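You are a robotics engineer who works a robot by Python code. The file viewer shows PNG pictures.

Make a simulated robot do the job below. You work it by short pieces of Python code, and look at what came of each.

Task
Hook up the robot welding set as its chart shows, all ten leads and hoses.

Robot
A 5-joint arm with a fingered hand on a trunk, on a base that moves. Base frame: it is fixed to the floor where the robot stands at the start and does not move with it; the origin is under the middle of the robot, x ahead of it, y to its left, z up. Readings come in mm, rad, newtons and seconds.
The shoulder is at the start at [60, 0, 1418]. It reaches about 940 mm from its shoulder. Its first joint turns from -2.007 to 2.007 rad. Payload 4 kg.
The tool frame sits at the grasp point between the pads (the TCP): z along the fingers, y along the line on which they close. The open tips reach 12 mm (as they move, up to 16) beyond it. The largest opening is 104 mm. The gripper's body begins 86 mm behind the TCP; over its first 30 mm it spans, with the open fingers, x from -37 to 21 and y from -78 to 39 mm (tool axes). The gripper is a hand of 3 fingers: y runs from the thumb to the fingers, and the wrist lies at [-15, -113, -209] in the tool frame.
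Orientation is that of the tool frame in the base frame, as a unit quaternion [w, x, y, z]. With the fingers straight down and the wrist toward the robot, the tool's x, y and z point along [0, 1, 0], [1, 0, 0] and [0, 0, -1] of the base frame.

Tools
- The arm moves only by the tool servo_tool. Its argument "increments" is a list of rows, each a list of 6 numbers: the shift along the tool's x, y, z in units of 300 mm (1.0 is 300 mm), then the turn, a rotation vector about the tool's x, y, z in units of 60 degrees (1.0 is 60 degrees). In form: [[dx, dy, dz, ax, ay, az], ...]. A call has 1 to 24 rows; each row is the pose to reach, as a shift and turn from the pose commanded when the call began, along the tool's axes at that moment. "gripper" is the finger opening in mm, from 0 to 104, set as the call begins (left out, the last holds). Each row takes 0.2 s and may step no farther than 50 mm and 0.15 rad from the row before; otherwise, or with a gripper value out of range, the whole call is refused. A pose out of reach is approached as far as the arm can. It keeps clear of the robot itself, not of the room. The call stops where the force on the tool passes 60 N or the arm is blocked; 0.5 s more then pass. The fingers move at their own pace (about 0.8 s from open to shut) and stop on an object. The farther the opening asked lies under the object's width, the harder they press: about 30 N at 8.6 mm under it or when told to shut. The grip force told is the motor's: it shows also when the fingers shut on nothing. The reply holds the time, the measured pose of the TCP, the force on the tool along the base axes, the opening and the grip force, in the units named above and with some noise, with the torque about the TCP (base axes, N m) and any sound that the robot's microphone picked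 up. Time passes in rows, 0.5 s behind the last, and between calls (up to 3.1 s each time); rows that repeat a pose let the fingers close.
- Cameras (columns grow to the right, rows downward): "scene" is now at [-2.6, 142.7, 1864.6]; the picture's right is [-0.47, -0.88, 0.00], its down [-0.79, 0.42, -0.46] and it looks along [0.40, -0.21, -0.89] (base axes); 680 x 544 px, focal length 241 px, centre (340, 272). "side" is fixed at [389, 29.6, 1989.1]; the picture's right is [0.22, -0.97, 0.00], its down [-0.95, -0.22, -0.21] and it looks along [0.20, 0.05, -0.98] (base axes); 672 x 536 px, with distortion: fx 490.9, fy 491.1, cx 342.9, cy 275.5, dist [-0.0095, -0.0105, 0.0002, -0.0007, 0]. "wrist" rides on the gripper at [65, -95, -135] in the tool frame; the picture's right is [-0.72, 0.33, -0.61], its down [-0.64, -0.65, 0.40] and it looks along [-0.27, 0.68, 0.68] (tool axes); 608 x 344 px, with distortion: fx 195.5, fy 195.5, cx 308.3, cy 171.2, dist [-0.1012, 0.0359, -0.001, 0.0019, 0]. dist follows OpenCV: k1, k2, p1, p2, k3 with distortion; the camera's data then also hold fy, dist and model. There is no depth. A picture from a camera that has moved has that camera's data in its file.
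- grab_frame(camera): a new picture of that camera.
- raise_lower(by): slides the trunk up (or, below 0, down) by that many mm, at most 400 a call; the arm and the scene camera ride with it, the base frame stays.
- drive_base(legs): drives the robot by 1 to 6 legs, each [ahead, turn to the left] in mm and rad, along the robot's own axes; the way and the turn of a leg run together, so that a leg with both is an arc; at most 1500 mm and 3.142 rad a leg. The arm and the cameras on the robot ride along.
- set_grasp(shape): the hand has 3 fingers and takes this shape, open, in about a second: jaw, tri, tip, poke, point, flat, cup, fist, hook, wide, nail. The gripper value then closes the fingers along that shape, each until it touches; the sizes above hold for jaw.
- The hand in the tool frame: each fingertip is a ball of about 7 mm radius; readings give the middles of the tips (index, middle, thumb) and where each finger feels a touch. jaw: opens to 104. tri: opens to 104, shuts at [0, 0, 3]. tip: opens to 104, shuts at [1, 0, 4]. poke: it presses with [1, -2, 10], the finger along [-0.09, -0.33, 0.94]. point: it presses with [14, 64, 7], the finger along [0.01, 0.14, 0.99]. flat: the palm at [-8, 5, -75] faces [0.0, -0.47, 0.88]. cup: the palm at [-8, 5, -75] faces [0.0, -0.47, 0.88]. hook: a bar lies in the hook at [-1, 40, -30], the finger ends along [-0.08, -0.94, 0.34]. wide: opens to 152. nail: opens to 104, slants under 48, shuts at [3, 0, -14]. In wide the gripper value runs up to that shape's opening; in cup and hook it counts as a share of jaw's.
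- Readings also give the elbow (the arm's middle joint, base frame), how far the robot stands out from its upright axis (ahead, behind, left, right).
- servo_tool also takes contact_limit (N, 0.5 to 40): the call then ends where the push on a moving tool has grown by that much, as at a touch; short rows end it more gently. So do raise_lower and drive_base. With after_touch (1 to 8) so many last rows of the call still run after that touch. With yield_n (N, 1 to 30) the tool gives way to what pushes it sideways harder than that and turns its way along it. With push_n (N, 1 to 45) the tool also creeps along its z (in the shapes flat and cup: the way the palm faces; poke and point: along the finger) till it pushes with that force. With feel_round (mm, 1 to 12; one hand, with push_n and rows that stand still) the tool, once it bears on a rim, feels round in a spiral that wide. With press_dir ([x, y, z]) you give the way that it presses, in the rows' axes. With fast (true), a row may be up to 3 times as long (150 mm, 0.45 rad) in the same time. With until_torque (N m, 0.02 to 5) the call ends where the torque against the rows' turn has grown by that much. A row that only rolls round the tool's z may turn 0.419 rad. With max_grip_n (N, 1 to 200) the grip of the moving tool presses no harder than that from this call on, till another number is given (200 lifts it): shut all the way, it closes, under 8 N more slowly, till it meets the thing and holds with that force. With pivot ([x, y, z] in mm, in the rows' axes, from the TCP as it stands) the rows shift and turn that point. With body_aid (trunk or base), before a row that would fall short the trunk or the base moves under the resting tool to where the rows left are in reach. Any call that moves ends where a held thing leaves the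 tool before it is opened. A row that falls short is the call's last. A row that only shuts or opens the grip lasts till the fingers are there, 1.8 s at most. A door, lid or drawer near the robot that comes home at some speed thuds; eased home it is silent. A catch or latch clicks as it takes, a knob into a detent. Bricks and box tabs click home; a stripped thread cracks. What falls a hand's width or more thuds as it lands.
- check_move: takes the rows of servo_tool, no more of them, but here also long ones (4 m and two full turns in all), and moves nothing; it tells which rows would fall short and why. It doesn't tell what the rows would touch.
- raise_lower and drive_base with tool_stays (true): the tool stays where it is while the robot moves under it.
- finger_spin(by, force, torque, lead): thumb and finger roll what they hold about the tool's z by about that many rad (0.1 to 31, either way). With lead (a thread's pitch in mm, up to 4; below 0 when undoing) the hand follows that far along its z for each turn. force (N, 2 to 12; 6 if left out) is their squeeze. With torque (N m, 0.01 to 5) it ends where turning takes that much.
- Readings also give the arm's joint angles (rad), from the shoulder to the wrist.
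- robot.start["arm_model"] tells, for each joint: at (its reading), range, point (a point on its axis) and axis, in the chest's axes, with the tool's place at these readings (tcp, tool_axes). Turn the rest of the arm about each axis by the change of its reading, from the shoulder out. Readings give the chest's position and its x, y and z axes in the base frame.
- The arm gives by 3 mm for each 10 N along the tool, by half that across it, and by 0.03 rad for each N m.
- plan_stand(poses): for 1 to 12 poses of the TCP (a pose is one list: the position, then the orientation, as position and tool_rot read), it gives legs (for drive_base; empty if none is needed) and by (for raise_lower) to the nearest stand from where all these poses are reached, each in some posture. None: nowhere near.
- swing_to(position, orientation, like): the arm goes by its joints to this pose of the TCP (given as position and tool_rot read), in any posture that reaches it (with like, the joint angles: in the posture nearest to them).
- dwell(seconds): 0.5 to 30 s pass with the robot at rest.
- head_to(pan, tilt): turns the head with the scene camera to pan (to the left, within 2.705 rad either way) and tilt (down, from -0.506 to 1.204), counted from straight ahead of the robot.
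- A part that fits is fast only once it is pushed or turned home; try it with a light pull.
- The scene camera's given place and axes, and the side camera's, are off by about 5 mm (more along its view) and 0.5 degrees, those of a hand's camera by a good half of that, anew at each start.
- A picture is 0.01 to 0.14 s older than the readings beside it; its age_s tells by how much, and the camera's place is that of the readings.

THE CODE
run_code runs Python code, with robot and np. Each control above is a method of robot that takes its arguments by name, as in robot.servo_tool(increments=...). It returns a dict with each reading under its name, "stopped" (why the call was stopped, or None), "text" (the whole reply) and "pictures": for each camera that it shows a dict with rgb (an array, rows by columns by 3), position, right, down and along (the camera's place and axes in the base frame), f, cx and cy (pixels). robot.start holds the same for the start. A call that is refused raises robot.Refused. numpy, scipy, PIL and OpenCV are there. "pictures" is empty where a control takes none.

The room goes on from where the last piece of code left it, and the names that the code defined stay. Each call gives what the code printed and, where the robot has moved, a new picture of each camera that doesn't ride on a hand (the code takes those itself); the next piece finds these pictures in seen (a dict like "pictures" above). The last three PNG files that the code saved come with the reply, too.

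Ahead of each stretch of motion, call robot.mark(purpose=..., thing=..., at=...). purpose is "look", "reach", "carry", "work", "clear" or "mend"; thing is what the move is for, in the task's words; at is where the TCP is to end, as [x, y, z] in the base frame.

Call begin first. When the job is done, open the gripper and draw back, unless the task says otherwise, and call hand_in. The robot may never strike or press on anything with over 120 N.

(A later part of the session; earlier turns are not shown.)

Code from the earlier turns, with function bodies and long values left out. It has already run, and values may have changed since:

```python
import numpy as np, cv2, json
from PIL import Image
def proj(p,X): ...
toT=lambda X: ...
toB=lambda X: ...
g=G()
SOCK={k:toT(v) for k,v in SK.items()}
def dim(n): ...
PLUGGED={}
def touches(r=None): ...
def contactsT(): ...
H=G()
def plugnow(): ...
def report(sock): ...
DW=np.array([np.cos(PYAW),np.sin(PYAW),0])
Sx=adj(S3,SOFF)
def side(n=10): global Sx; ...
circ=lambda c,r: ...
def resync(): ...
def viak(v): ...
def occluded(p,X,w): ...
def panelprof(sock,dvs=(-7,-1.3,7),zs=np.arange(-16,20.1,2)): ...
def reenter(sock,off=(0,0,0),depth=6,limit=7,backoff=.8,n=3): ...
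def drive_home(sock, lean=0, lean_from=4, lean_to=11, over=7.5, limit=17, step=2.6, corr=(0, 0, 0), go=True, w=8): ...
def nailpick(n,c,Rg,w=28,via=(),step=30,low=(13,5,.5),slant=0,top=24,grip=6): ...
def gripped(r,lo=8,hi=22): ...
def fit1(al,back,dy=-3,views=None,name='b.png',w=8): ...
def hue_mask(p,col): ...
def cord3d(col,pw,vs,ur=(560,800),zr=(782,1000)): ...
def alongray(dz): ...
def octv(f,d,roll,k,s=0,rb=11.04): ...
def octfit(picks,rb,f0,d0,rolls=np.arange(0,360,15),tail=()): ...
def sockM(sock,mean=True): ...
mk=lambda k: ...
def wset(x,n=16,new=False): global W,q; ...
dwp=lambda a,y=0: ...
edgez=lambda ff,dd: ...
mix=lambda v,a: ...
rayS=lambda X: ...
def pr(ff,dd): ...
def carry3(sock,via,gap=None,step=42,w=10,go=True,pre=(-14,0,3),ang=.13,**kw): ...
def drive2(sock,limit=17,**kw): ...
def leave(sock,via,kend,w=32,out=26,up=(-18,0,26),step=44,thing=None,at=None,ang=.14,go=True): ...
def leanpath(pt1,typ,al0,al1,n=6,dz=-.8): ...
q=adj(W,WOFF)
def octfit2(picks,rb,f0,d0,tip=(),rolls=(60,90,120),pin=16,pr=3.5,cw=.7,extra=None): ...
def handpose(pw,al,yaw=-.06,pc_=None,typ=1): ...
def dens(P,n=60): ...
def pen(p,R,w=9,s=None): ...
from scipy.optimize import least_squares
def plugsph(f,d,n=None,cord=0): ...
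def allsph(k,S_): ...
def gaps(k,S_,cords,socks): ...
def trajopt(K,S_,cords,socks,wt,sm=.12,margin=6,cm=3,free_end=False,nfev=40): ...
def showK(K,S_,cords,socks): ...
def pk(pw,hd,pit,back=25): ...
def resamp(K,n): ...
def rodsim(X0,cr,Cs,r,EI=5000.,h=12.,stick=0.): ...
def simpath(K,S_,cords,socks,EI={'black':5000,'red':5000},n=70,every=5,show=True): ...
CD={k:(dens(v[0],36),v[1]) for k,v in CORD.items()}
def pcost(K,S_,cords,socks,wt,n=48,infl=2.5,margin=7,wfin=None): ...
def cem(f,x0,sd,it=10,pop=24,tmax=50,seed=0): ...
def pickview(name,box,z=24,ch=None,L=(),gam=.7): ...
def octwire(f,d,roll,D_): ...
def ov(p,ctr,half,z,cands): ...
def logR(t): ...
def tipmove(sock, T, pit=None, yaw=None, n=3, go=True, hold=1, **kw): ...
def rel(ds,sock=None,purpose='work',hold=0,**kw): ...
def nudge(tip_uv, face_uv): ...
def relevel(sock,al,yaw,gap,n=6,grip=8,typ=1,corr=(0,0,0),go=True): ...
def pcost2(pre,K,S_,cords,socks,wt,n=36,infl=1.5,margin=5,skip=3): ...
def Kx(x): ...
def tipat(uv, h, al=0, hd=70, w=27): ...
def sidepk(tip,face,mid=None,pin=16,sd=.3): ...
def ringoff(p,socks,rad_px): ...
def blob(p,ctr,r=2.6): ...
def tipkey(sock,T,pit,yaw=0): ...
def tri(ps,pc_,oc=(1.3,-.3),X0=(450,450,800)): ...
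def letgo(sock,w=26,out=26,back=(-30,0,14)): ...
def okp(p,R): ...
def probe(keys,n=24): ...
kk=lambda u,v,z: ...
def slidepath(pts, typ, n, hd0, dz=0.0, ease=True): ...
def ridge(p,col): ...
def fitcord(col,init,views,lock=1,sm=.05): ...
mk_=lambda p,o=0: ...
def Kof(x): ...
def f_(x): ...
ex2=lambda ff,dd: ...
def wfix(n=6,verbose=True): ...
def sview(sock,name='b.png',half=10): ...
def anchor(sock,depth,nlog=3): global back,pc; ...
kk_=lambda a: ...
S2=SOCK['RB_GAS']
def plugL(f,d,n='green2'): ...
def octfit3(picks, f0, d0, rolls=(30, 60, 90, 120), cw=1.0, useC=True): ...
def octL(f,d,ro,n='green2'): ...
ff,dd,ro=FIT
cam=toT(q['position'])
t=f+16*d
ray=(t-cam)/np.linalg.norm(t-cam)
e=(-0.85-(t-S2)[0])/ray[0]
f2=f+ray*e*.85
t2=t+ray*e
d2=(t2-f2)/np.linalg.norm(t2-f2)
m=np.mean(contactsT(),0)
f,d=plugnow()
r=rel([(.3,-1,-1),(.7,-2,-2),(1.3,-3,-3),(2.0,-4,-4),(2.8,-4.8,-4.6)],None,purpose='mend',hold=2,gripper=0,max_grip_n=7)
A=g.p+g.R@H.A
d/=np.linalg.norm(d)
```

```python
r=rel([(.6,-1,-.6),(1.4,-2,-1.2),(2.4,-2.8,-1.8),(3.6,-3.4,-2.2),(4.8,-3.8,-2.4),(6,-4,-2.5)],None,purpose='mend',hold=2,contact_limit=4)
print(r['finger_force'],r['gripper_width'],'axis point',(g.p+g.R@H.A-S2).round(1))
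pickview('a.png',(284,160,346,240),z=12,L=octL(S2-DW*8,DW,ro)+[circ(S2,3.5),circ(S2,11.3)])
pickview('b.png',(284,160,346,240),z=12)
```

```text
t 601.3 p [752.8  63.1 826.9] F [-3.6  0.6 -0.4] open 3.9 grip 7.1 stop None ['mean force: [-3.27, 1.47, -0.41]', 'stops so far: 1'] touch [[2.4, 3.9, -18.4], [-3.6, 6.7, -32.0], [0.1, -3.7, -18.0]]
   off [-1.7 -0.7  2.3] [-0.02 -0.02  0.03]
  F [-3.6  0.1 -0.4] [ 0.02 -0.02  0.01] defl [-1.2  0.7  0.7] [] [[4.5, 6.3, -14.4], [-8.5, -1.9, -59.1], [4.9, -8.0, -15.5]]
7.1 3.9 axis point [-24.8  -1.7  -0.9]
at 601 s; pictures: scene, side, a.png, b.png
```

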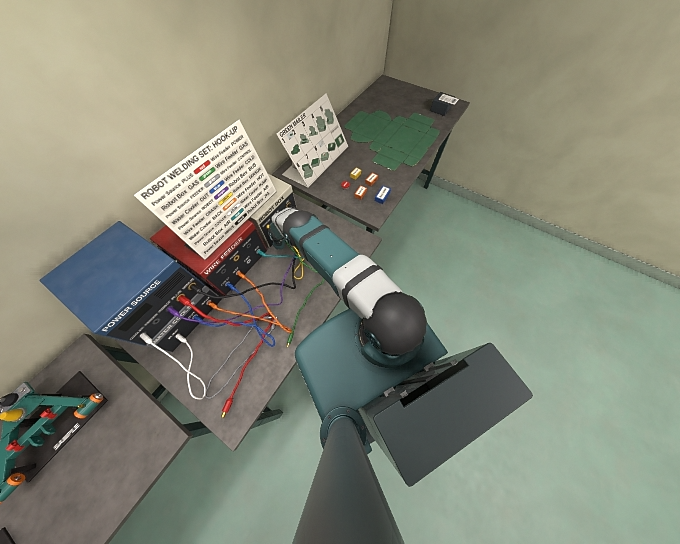

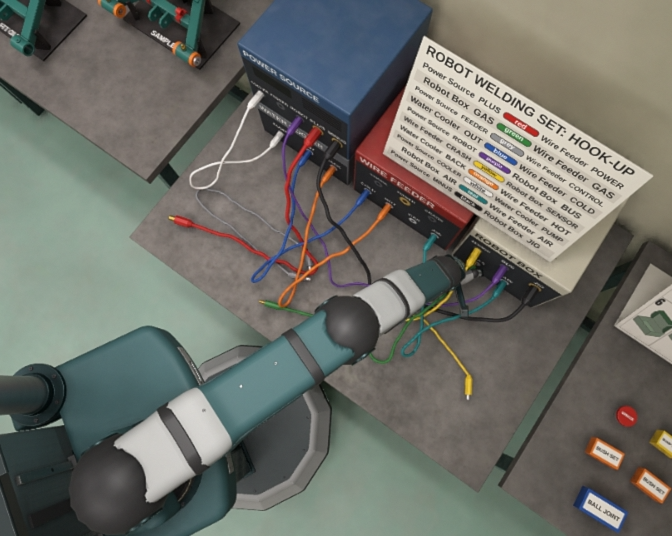

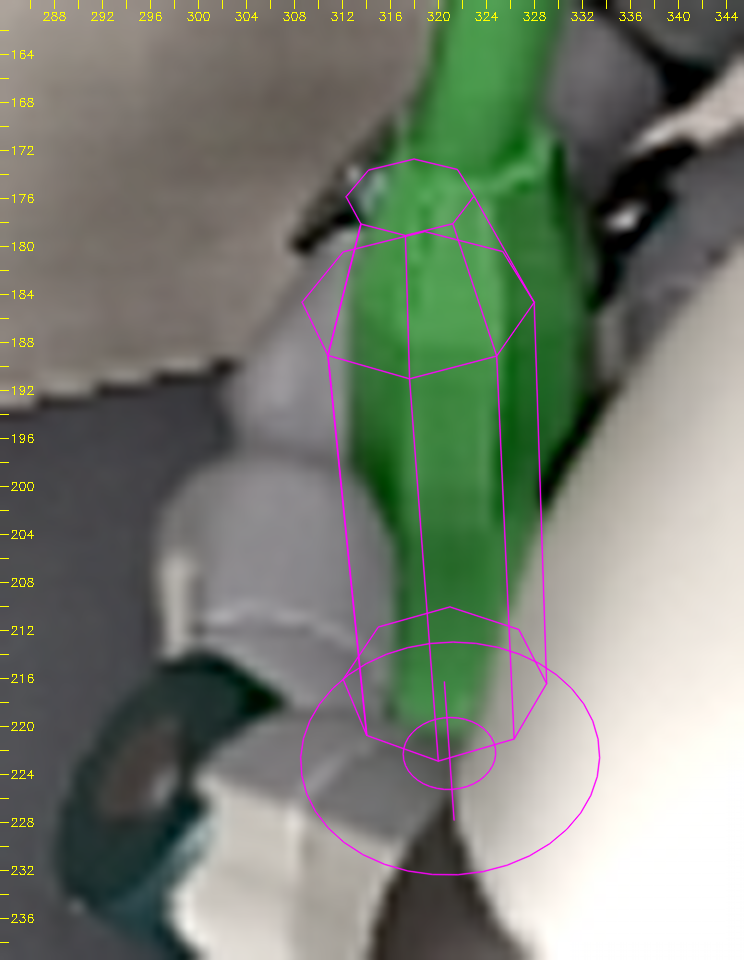

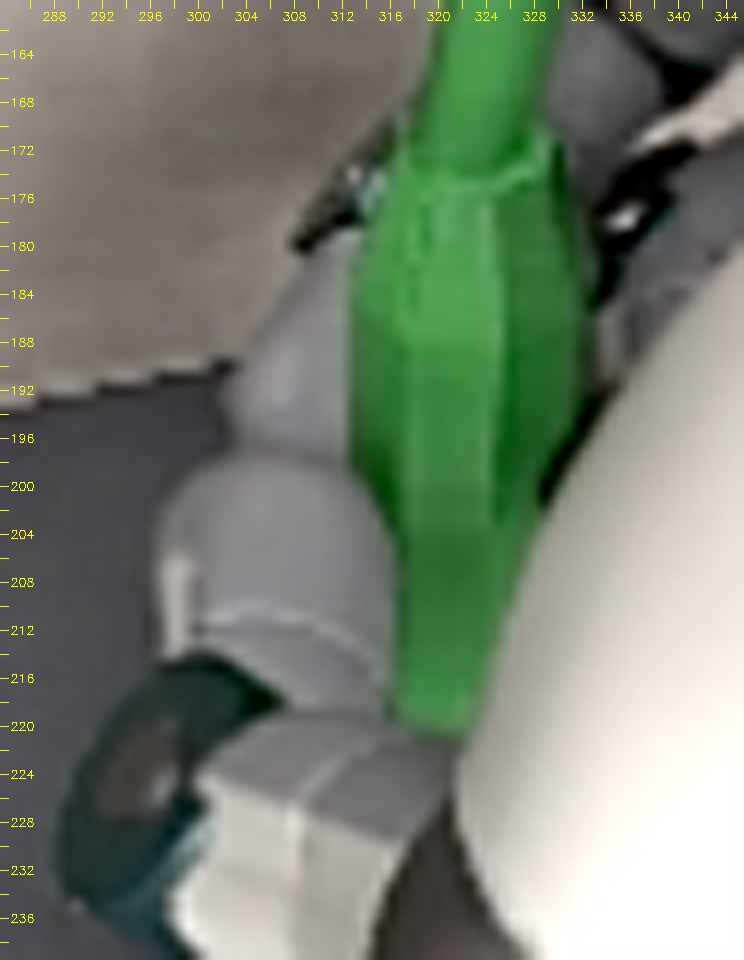

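```python
def holefit(sock,cone,body=None,face=None,n='green2',usec=True):
    S=SOCK[sock];D_=dim(n);T=[g.p+g.R@t for t in touches() if t is not None]
    def un(x):
        d=dwp(x[1],x[2]);return S+DW*min(x[0],6)/2+d*(x[0]-min(x[0],6)/2-D_['pin']),d
    def rs(x):
        f,d=un(x);r=list((proj(q,toB(f-(D_['L']+D_['CE'])*d)).ravel()-cone)/.6)
        if body is not None:r+=list((proj(q,toB(f-D_['L']*d)).ravel()-body)/.8)
        if face is not None:
            e=np.cross(np.cross(d,toT(q['position'])-f),d);e/=np.linalg.norm(e);r.append((proj(q,toB(f+e*D_['r'])).ravel()[1]-face)/.6)
        if usec:r+=[(np.linalg.norm(np.cross(t-f,d))-D_['r'])/1.2 for t in T]
        return np.array(r)
    o=least_squares(rs,[6,0,0]);f,d=un(o.x);sd=np.sqrt(np.diag(np.linalg.inv(o.jac.T@o.jac)))
    print('depth,pit,yaw',o.x.round(1),'sd',sd.round(1),'res',o.fun.round(1))
    for t in T:print('   contact back %.1f'%((f-t)@d),'radial',((t-f)-((t-f)@d)*d).round(1))
    return f,d
f,d=holefit('RB_GAS',(323.2,171.3),(322.5,183),220.8)
f,d=holefit('RB_GAS',(323.2,171.3),(322.5,183),220.8,usec=False)
```

```text
depth,pit,yaw [ 6.4  1.2 -4.8] sd [1.3 2.1 0.7] res [ 0.1  1.7  0.5 -1.9 -0.5 -0.9  1.2  0.6]
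   contact back 18.8 radial [-0.3 -4.6 -3.8]
   contact back 24.7 radial [0.6 8.2 1.9]
   contact back 15.6 radial [-0.6 -7.1  3. ]
depth,pit,yaw [ 7.8  3.8 -5.4] sd [1.7 3.2 1. ] res [-0.2  1.3  0.3 -2.1  0.3]
   contact back 20.3 radial [-0.3 -4.9 -2.3]
   contact back 26.0 radial [0.5 7.8 3.5]
   contact back 16.7 radial [-1.  -7.4  4.3]
at 601 s; pictures: none, as the robot has not moved
```

```python
r=rel([(.3,-1.0,.3),(.8,-2.0,.7),(1.8,-2.7,1.0),(3.0,-3.0,1.1),(4.2,-3.1,1.2),(5.4,-3.1,1.2)],None,purpose='mend',hold=2,contact_limit=5)
print(r['finger_force'],r['gripper_width'],'axis point',(g.p+g.R@H.A-S2).round(1))
pickview('a.png',(284,156,346,236),z=12,L=octL(S2-DW*5,DW,ro)+[circ(S2,3.5),circ(S2,11.3)])
pickview('b.png',(284,156,346,236),z=12)
```

```text
t 603.2 p [758.5  60.5 827.7] F [-4.1  1.5 -0.9] open 0.0 grip 7.3 stop None ['mean force: [-3.98, 2.26, -1.25]', 'stops so far: 1'] touch [[2.6, 3.0, -17.1], [-5.1, 5.6, -31.8], [1.7, -2.2, -17.8]]
   off [-1.5 -0.2  1.9] [-0.1  -0.07  0.14]
  F [-4.5  0.6 -1.2] [ 0.   -0.05 -0.03] defl [-0.8  0.4  0.8] [] [[5.0, 5.0, -14.5], [-8.5, -1.9, -59.1], [4.6, -6.8, -16.1]]
7.3 0.0 axis point [-19.   -5.    0.3]
at 603 s; pictures: scene, side, a.png, b.png
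```

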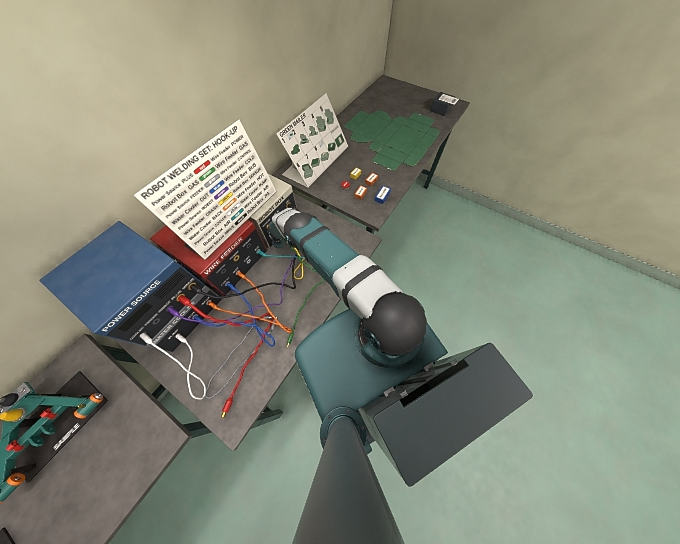

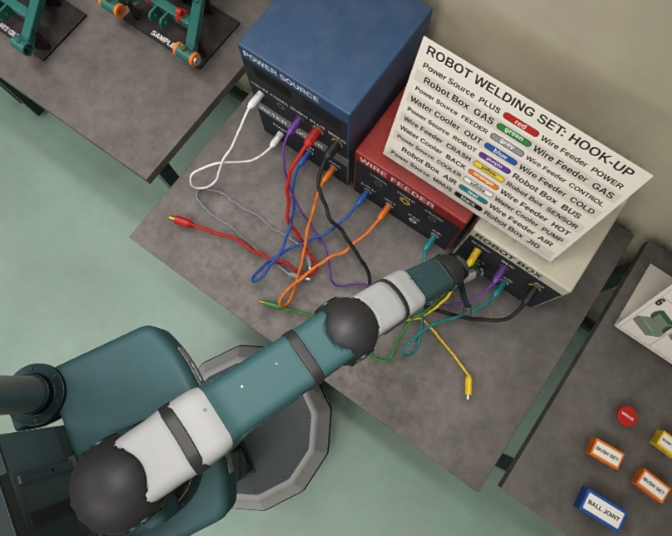

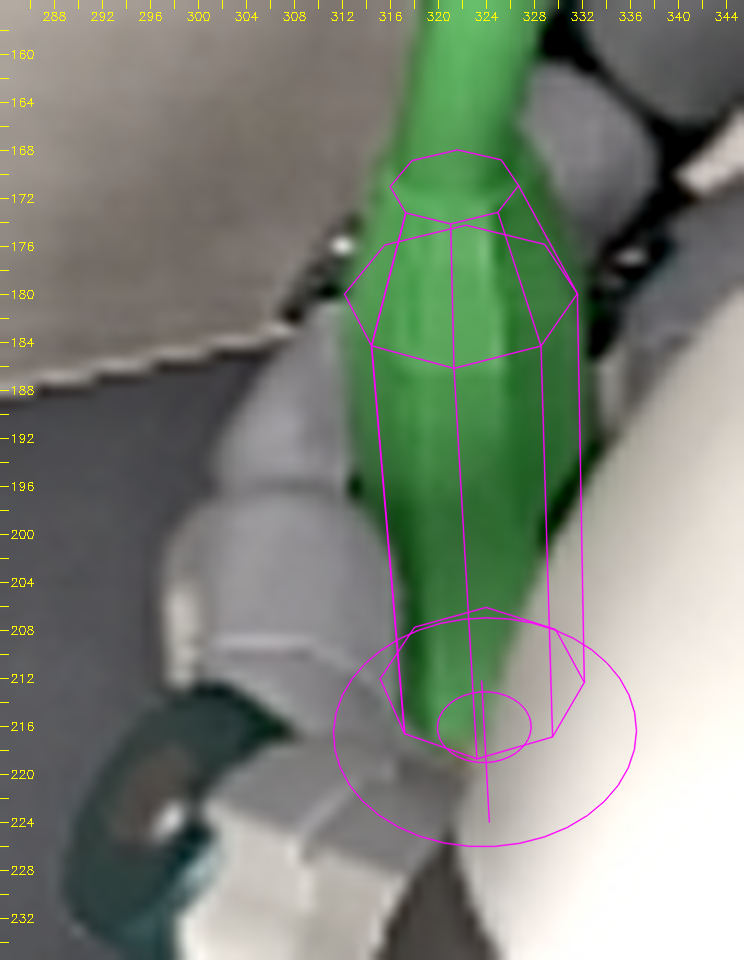

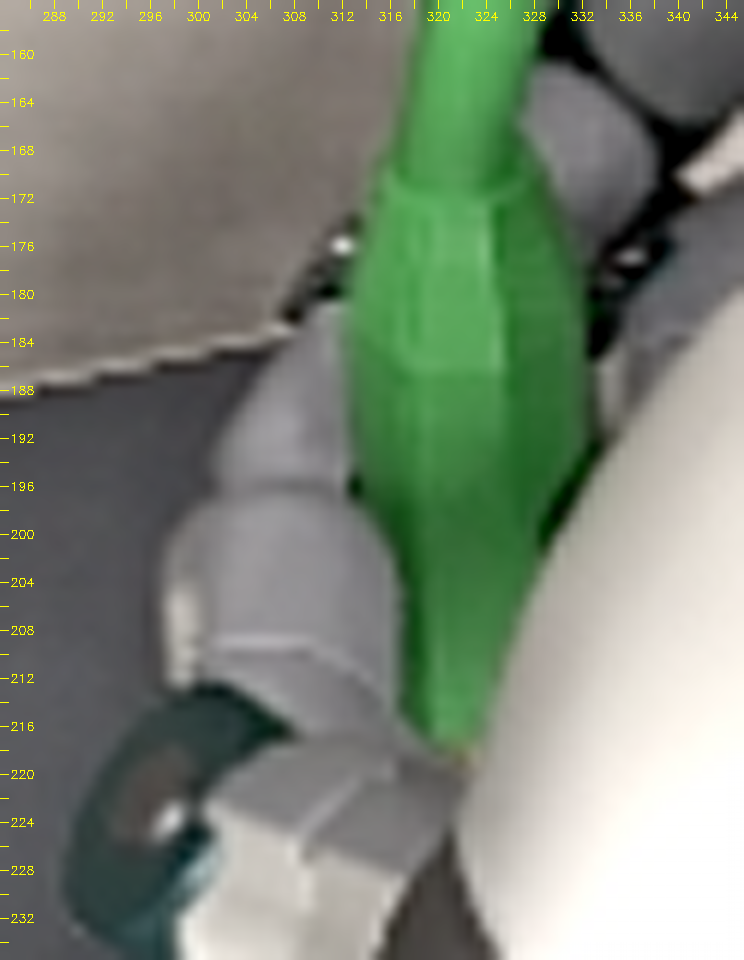

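```python
f,d=holefit('RB_GAS',(321.5,168.2),(322,180.2),217.7,usec=False)
pc=np.array([2.9,0,-14.3]);pw=g.p+g.R@pc;print('pinch',(pw-S2).round(1))
tgt=S2+np.array([-31,0.8,0]);dl=tgt-pw-np.array([1.5,0,.9]);print(dl)
ds=[(-1,.3,0),(-1.5,.6,0)]+[tuple(np.array([-1.5,.6,0])*(1-a)+dl*a) for a in(.2,.5,.8,1)]
r=rel(ds,None,purpose='mend',hold=2,gripper=20)
print('pinch',(g.p+g.R@pc-S2).round(1))
pickview('a.png',(284,156,346,246),z=10,L=octL(S2-DW*6,DW,ro)+[circ(S2,3.5),circ(S2,11.3)])
pickview('b.png',(284,156,346,246),z=10)
```

```text
depth,pit,yaw [11.6  3.7 -1.1] sd [1.4 2.9 0.8] res [ 0.   1.4 -0.  -2.3  0.3]
   contact back 17.5 radial [-0.  -7.2 -1.4]
   contact back 21.7 radial [-0.2  7.5  5.5]
   contact back 16.3 radial [-0.4 -8.9  3.5]
pinch [-19.9 -10.2  -1.8]
[-12.613  10.952   0.949]
t 604.9 p [747.5  69.3 828. ] F [-0.1  0.8  0.2] open 20.8 grip 0.0 stop None ['mean force: [-0.01, -0.11, -0.13]', 'stops so far: 1'] touch [None, None, None]
   off [ 0.2 -2.3  1.3] [-0.05 -0.1   0.16]
  F [ 0.  -0.1 -0.1] [-0.01  0.04  0.  ] defl [ 0.9 -0.2  1.1] [] [[2.3, 17.2, -14.3], [-8.5, -4.2, -46.4], [2.8, -18.2, -15.2]]
pinch [-30.8   0.1  -0.6]
at 605 s; pictures: scene, side, a.png, b.png
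```

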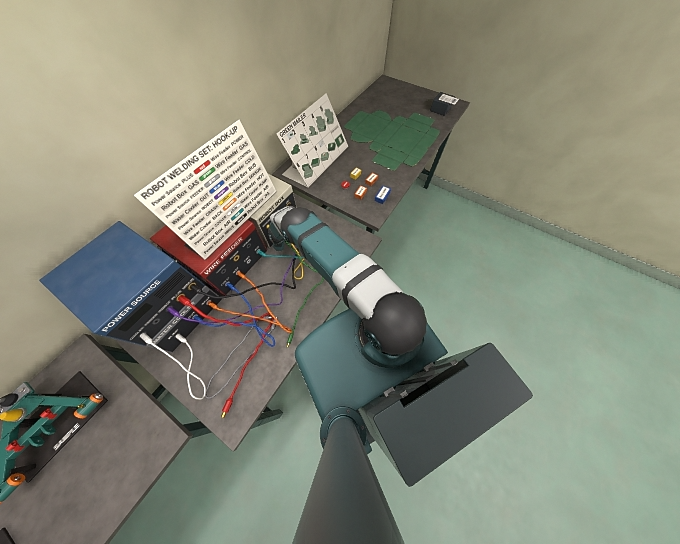

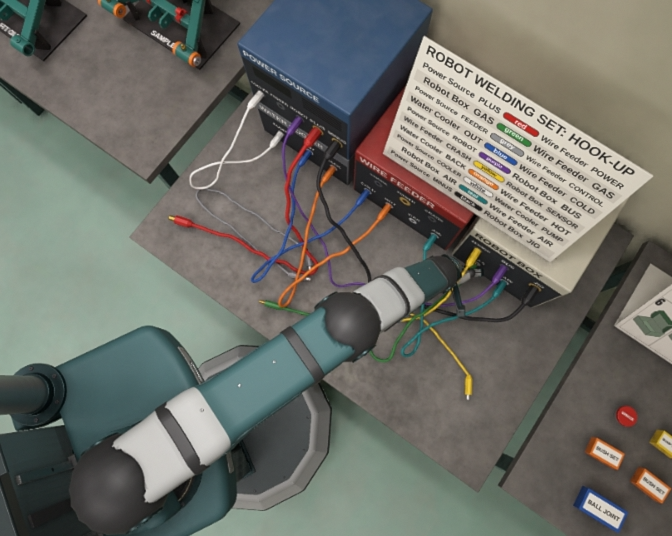

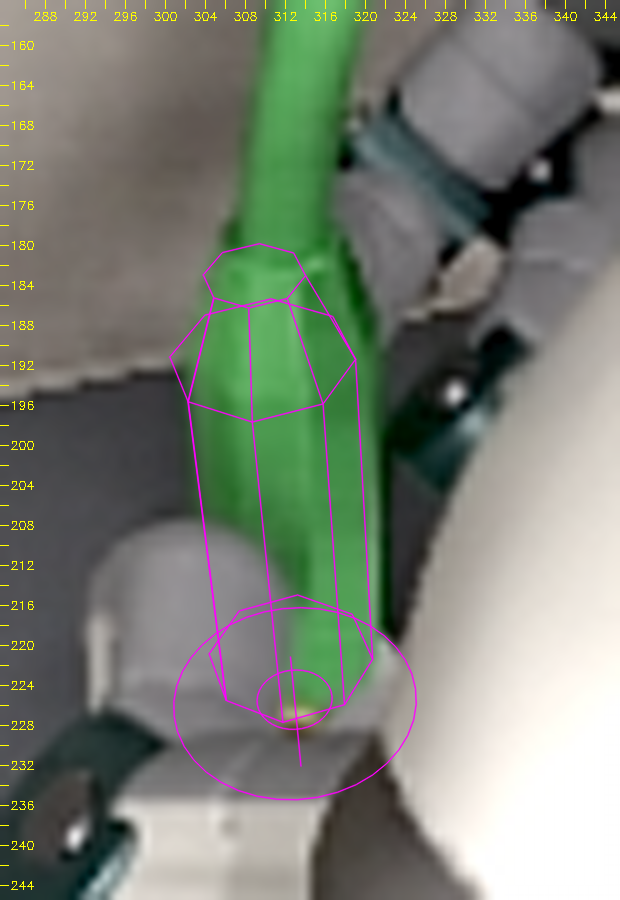

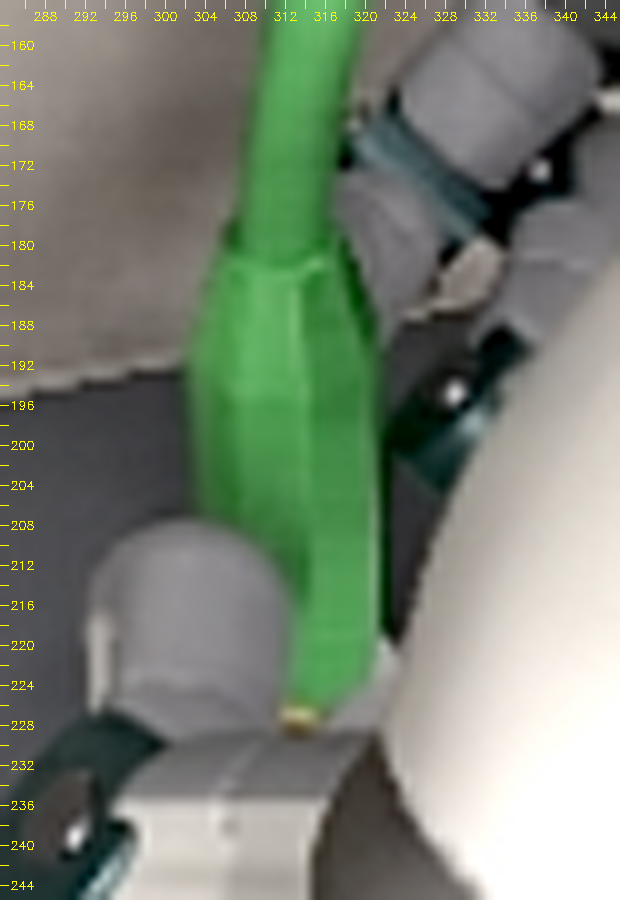

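```python
f,d=holefit('RB_GAS',(311.8,178.8),(312,190),226,usec=False)
pw=g.p+g.R@pc;e=(f-pw)-((f-pw)@d)*d;print('axis-pinch',e.round(1),(g.R.T@e).round(1),proj(q,toB(pw)))
r=rel([(0,.6,.3),(0,1.2,.6),(0,1.2,.6)],None,purpose='mend',hold=3,gripper=0,max_grip_n=8)
print('pinch',(g.p+g.R@pc-S2).round(1),r['finger_force'],r['gripper_width'])
pickview('a.png',(284,156,346,246),z=10,L=octL(S2-DW*7,DW,ro)+[circ(S2,3.5),circ(S2,11.3)])
```

```text
depth,pit,yaw [10.1  4.3 -3.4] sd [1.5 2.9 0.7] res [-0.   1.3  0.  -2.1  0.3]
axis-pinch [ 0.3  1.8 -2. ] [-0.8  2.6  0. ] [310.691 200.881]
t 606.6 p [747.5  72.6 828.3] F [-0.7  0.6  0.7] open 9.3 grip 8.0 stop None ['mean force: [-0.44, -0.26, 0.48]', 'stops so far: 1'] touch [[3.9, 6.8, -13.2], None, [2.0, -9.2, -13.7]]
   off [ 0.2 -0.2  1. ] [ 0.03 -0.04  0.05]
  F [-0.3 -0.4  0.5] [ 0.03  0.01 -0.01] defl [0.7 0.  0.9] [] [[3.0, 11.2, -14.2], [-8.3, -3.2, -54.9], [3.0, -14.4, -14.5]]
pinch [-31.1   1.5  -0.1] 8.0 9.3
at 607 s; pictures: scene, side, a.png
```

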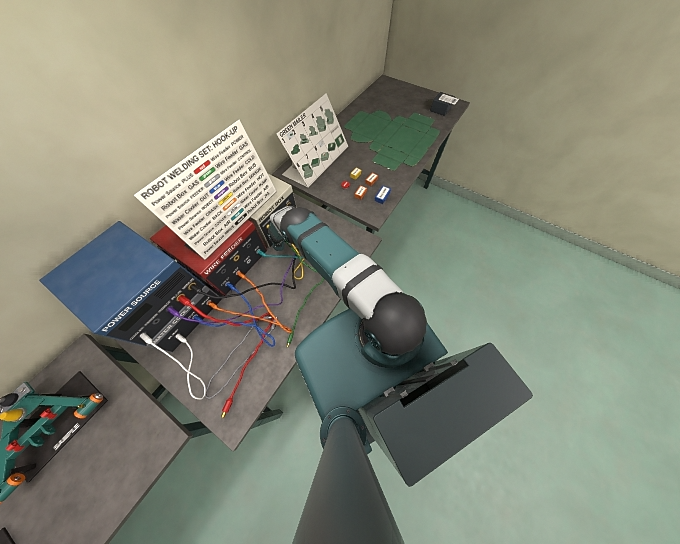

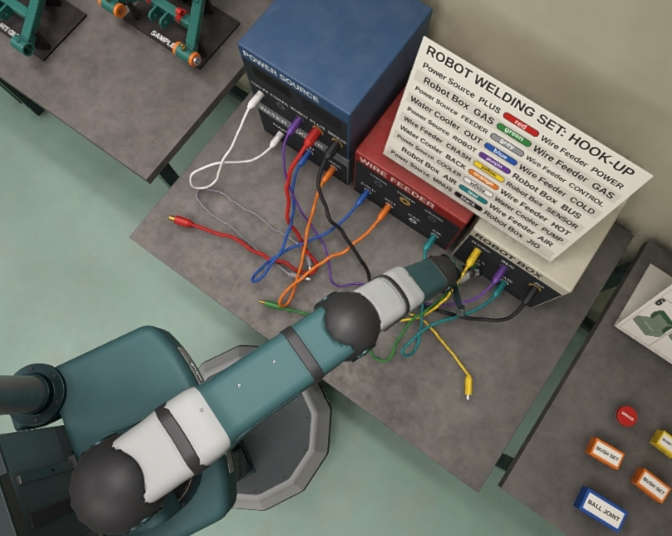

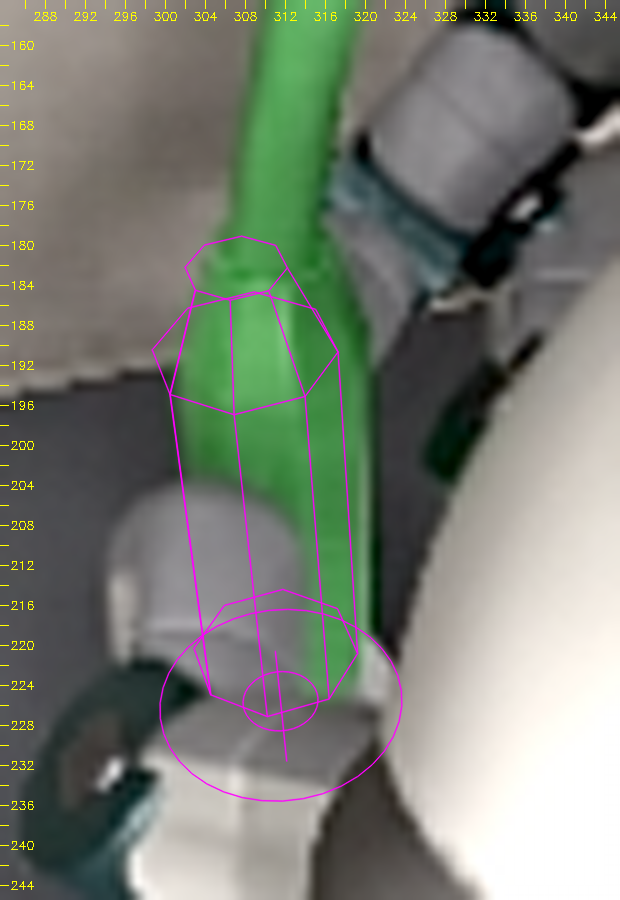

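```python
r=rel([(.5,-.7,0),(1.5,-1.3,0),(2.5,-1.6,.1),(3.5,-1.7,.2),(4.5,-1.7,.4),(5.5,-1.7,.6)],None,purpose='work',hold=2,contact_limit=5)
print('pinch',(g.p+g.R@pc-S2).round(1),r['finger_force'],r['gripper_width'])
pickview('a.png',(284,156,346,246),z=10,L=octL(S2-DW*4,DW,ro)+[circ(S2,3.5),circ(S2,11.3)])
```

```text
t 608.4 p [748.9  72.3 828.6] F [-1.3  0.1  0.1] open 9.7 grip 8.1 stop stopped in row 6: the force on the tool changed by as much as was asked; the commanded pose now lies on the row's line, as far along as the tool got ['stops so far: 1'] touch [[3.2, 7.5, -13.7], None, [2.4, -7.8, -14.3]]
  F [-1.3  0.1  0.1] [-0.03  0.01  0.  ] defl [0.3 1.1 0.7] [] [[3.0, 11.2, -14.2], [-9.0, -2.7, -59.4], [3.4, -14.1, -16.2]]
pinch [-30.1   1.   -0.6] 8.1 9.7
at 608 s; pictures: scene, side, a.png
```

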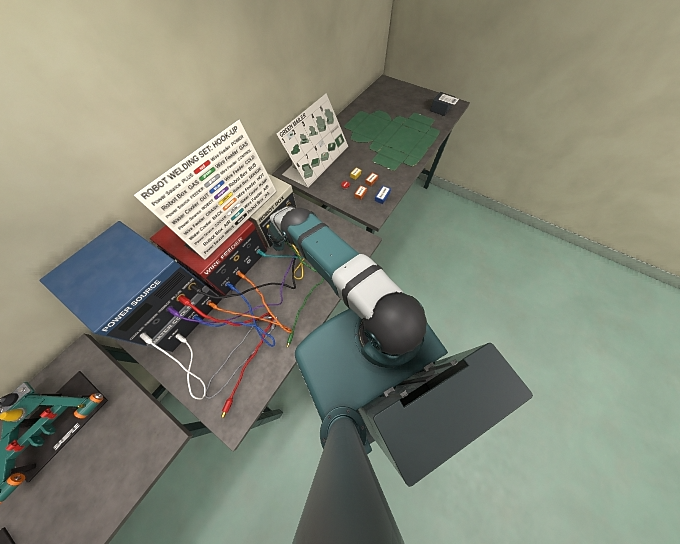

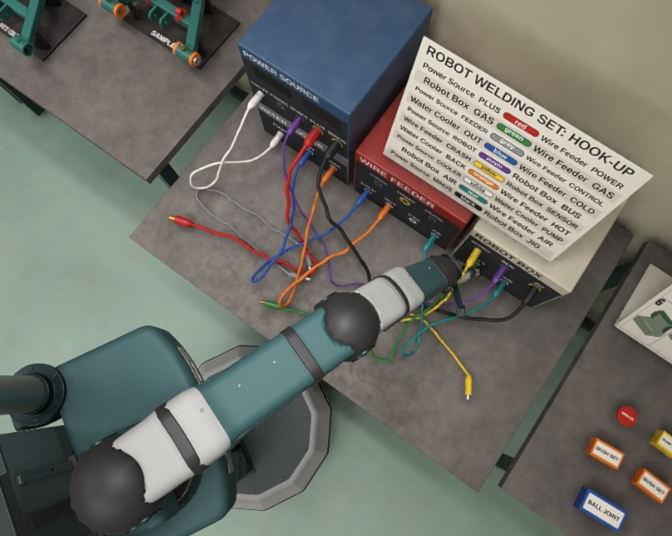

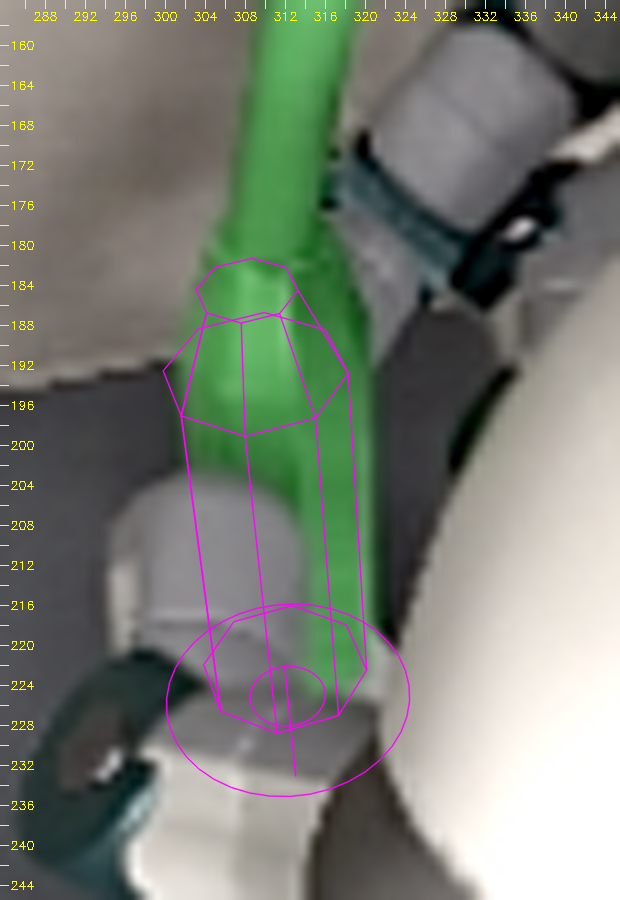

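```python
r=rel([(0,-.7,.1),(0,-1.3,.3),(.3,-1.4,.4),(1,-1.4,.5),(2,-1.4,.9),(3,-1.4,1.3)],None,purpose='work',hold=2,gripper=0,max_grip_n=18)
print('pinch',(g.p+g.R@pc-S2).round(1),r['finger_force'],r['gripper_width'])
pickview('a.png',(284,156,346,246),z=10,L=octL(S2-DW*4,DW,ro)+[circ(S2,3.5),circ(S2,11.3)])
```

```text
t 610.1 p [750.2  69.  828.7] F [-5.1 -0.2 -0.4] open 9.0 grip 18.2 stop None ['mean force: [-4.1, 3.16, 0.05]', 'stops so far: 1'] touch [[2.0, 6.0, -11.7], None, [2.2, -7.5, -14.1]]
   off [-1.5 -0.8  0.2] [-0.03  0.16  0.09]
  F [-5.   1.4  0. ] [-0.03 -0.02  0.04] defl [-2.4  1.  -0.5] [] [[3.0, 11.2, -14.2], [-9.0, -2.7, -59.4], [3.7, -13.0, -16.7]]
pinch [-29.7  -0.4  -0.4] 18.2 9.0
at 610 s; pictures: scene, side, a.png
```

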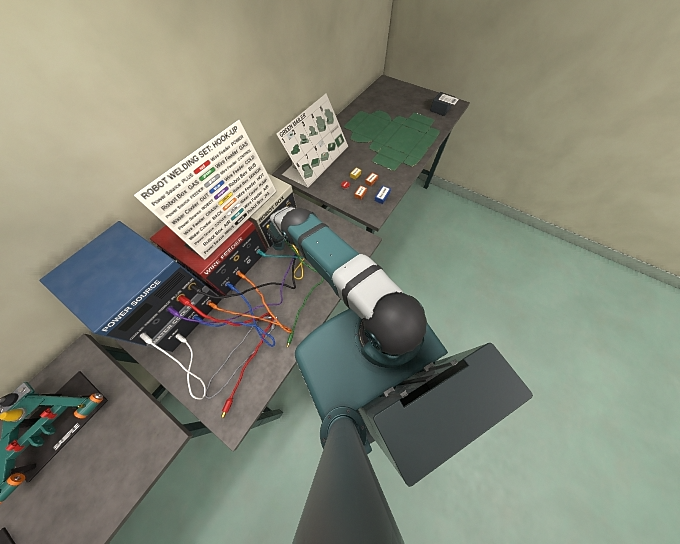

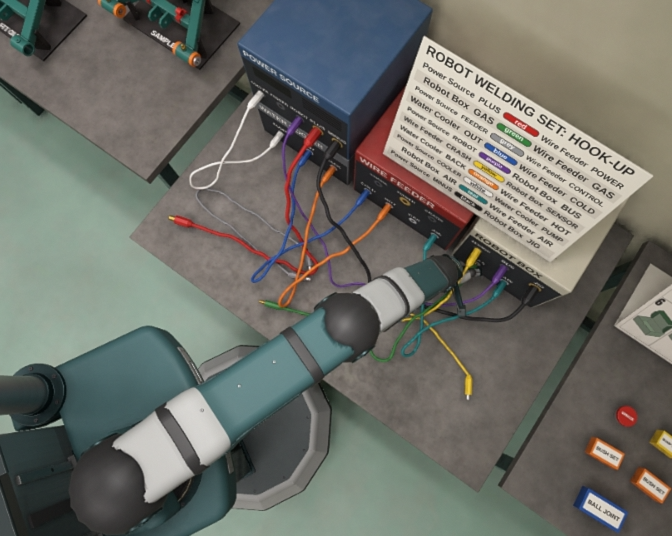

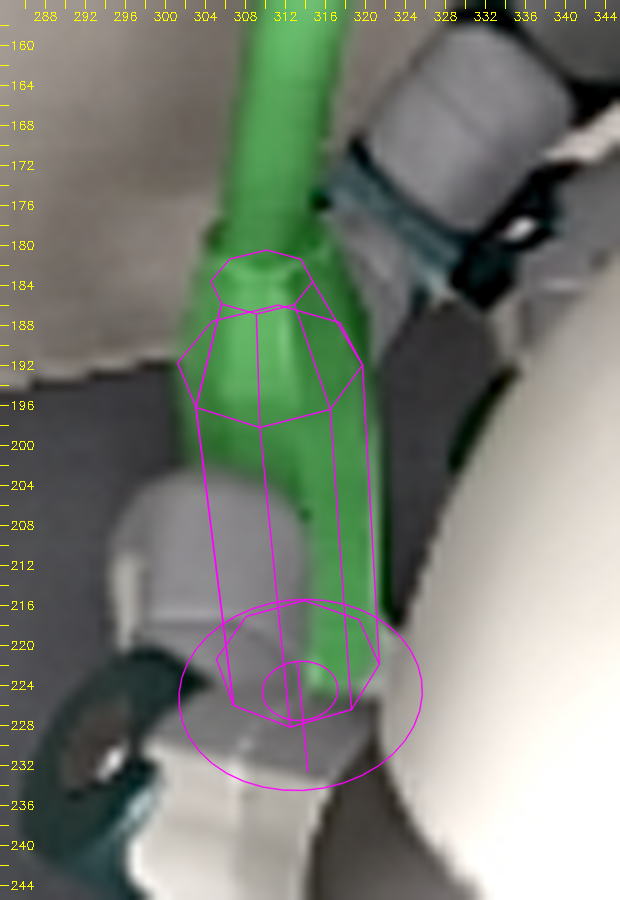

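```python
r=rel([(1.2,.2,.5),(2.4,.4,1.0),(3.6,.6,1.4),(4.8,.7,1.8)],None,purpose='work',hold=2,gripper=0,max_grip_n=26)
print('pinch',(g.p+g.R@pc-S2).round(1),r['finger_force'],r['gripper_width'])
pickview('a.png',(284,156,346,246),z=10,L=octL(S2-DW*4,DW,ro)+[circ(S2,3.5),circ(S2,11.3)])
```

```text
t 611.4 p [751.8  70.2 828.5] F [-11.7  -0.1  -3. ] open 8.7 grip 25.7 stop None ['mean force: [-10.52, 4.42, -2.21]', 'stops so far: 1'] touch [[1.4, 7.4, -12.0], None, [2.6, -8.0, -13.5]]
   off [-4.7 -0.3 -1.7] [ 0.19  0.3  -0.1 ]
  F [-11.4   0.1  -2.2] [ 0.01 -0.03  0.12] defl [-4.4  0.9 -1.8] [] [[3.0, 11.2, -14.2], [-8.1, -3.3, -59.4], [3.5, -13.5, -15.7]]
pinch [-27.    0.2   0.2] 25.7 8.7
at 611 s; pictures: scene, side, a.png
```

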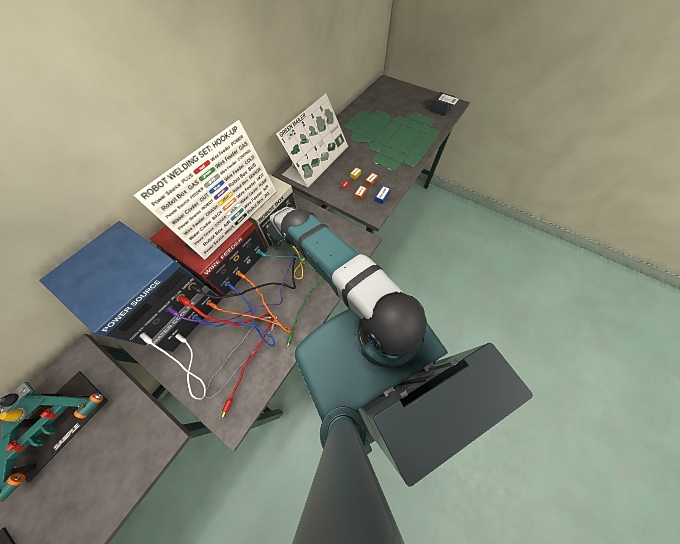

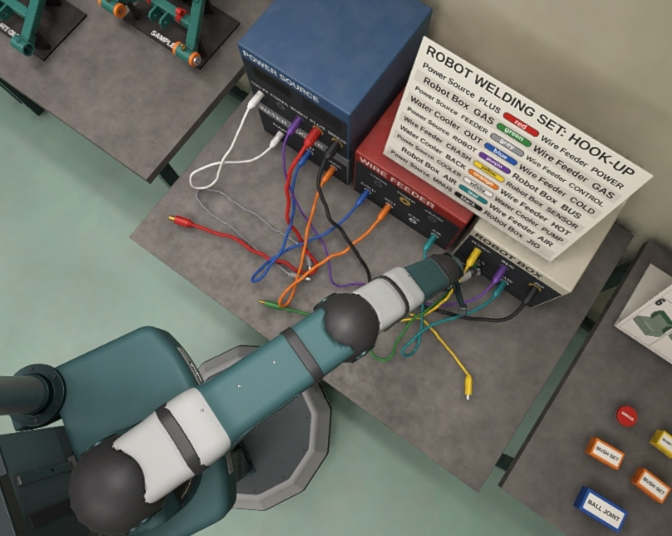

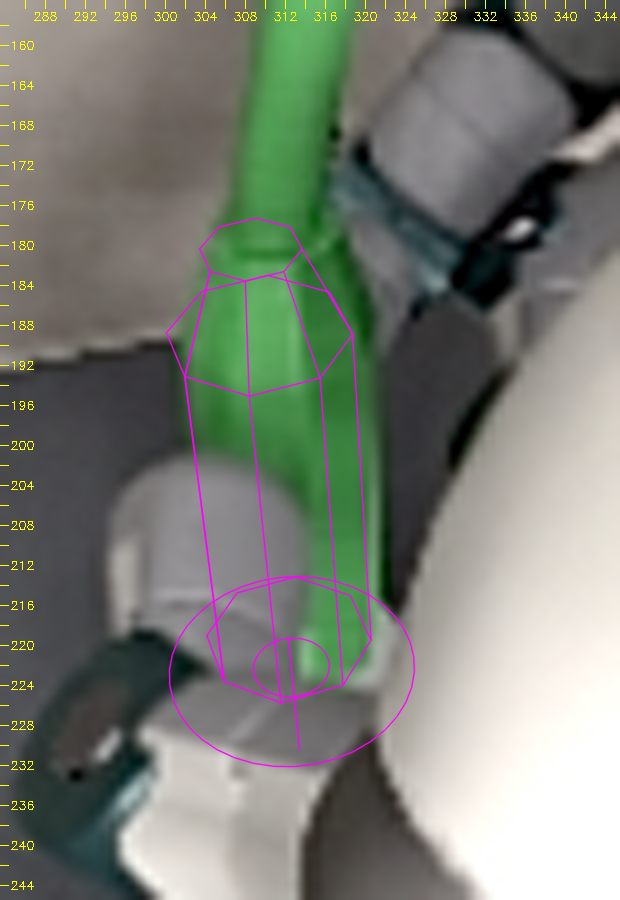

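```python
r=rel([(1.3,-.1,.2),(2.6,-.2,.4),(3.9,-.3,.6),(5.2,-.3,.8),(6.2,-.3,.9)],None,purpose='work',hold=2)
print('pinch',(g.p+g.R@pc-S2).round(1),r['finger_force'],r['gripper_width'])
pickview('a.png',(284,156,346,246),z=10,L=octL(S2-DW*0,DW,ro)+[circ(S2,3.5),circ(S2,11.3)])
```

```text
t 612.9 p [757.1  70.6 829.4] F [-12.8  -0.8  -3. ] open 9.0 grip 26.0 stop None ['mean force: [-12.65, 4.57, -3.67]', 'heard: snap', 'stops so far: 1'] touch [[0.4, 6.9, -11.8], None, [3.0, -7.3, -14.6]]
   off [-5.6  0.3 -1.8] [ 0.27  0.32 -0.16]
  F [-13.4  -0.6  -3.7] [-0.04 -0.03  0.15] defl [-5.6  1.  -2.7] ['heard: snap'] [[3.0, 11.2, -14.2], [-9.2, -3.4, -59.0], [3.8, -11.4, -15.9]]
pinch [-22.   -0.1   0.1] 26.0 9.0
at 613 s; pictures: scene, side, a.png
```

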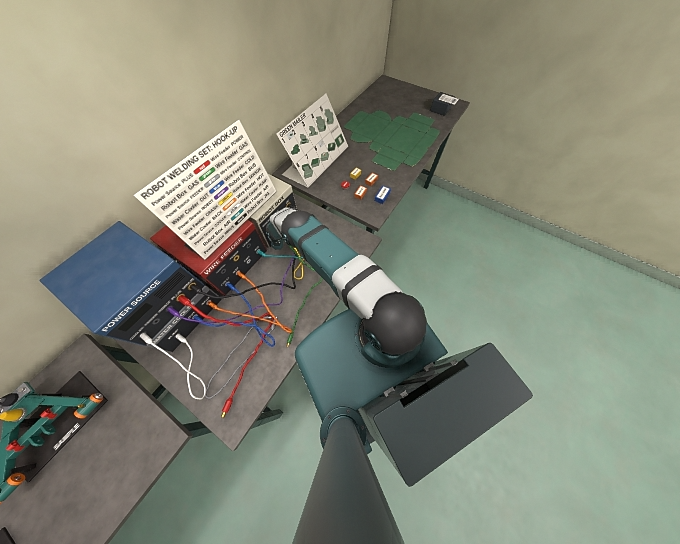

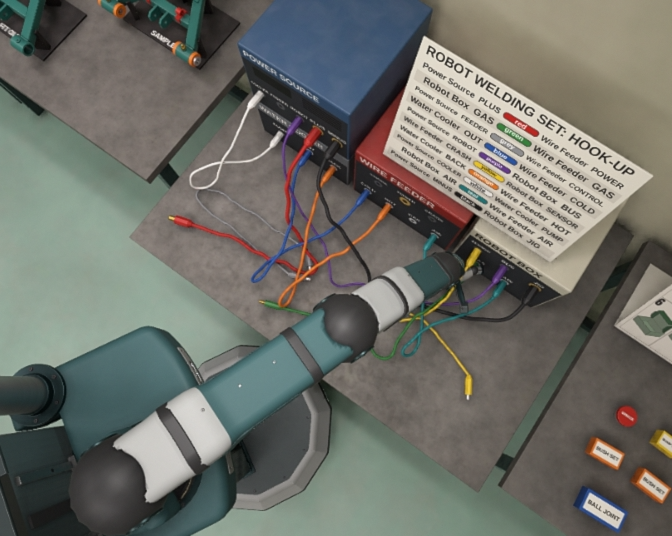

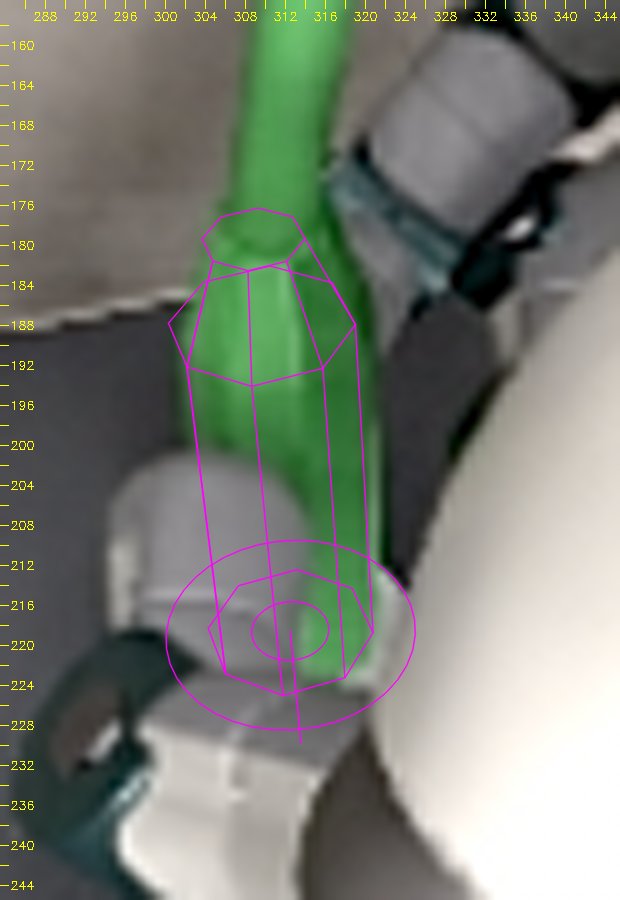

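```python
print({k:(type(v),np.shape(v[0]) if isinstance(v,tuple) else np.shape(v)) for k,v in CD.items()})
print(PLUGGED)
```

```text
{'black': (<class 'tuple'>, (50, 3)), 'purple': (<class 'tuple'>, (48, 3)), 'yellow': (<class 'tuple'>, (28, 3)), 'tealR': (<class 'tuple'>, (32, 3)), 'tealW': (<class 'tuple'>, (32, 3))}
{'RB_JIG': 'black2', 'PS_ROBOT': 'purple2', 'RB_BUS': 'purple1', 'WC_OUT': 'blue2', 'WF_COLD': 'blue1', 'WC_PUMP': 'white2', 'PS_COOLER': 'white1', 'WF_HOT': 'orange1', 'WC_BACK': 'orange2', 'PS_PLUS': 'red1', 'PS_MINUS': 'black1', 'RB_SENSOR': 'yellow1', 'RB_AIR': 'teal2', 'WF_AIR': 'teal1'}
at 613 s; pictures: none, as the robot has not moved
```

```python
side(24)
Image.fromarray(cv2.resize(Sx['rgb'][80:450,140:560],None,fx=3,fy=3,interpolation=cv2.INTER_CUBIC)).save('a.png')
Image.fromarray(cv2.resize(q['rgb'],None,fx=2,fy=2,interpolation=cv2.INTER_CUBIC)).save('b.png')
```

```text
at 613 s; pictures: a.png, b.png
```

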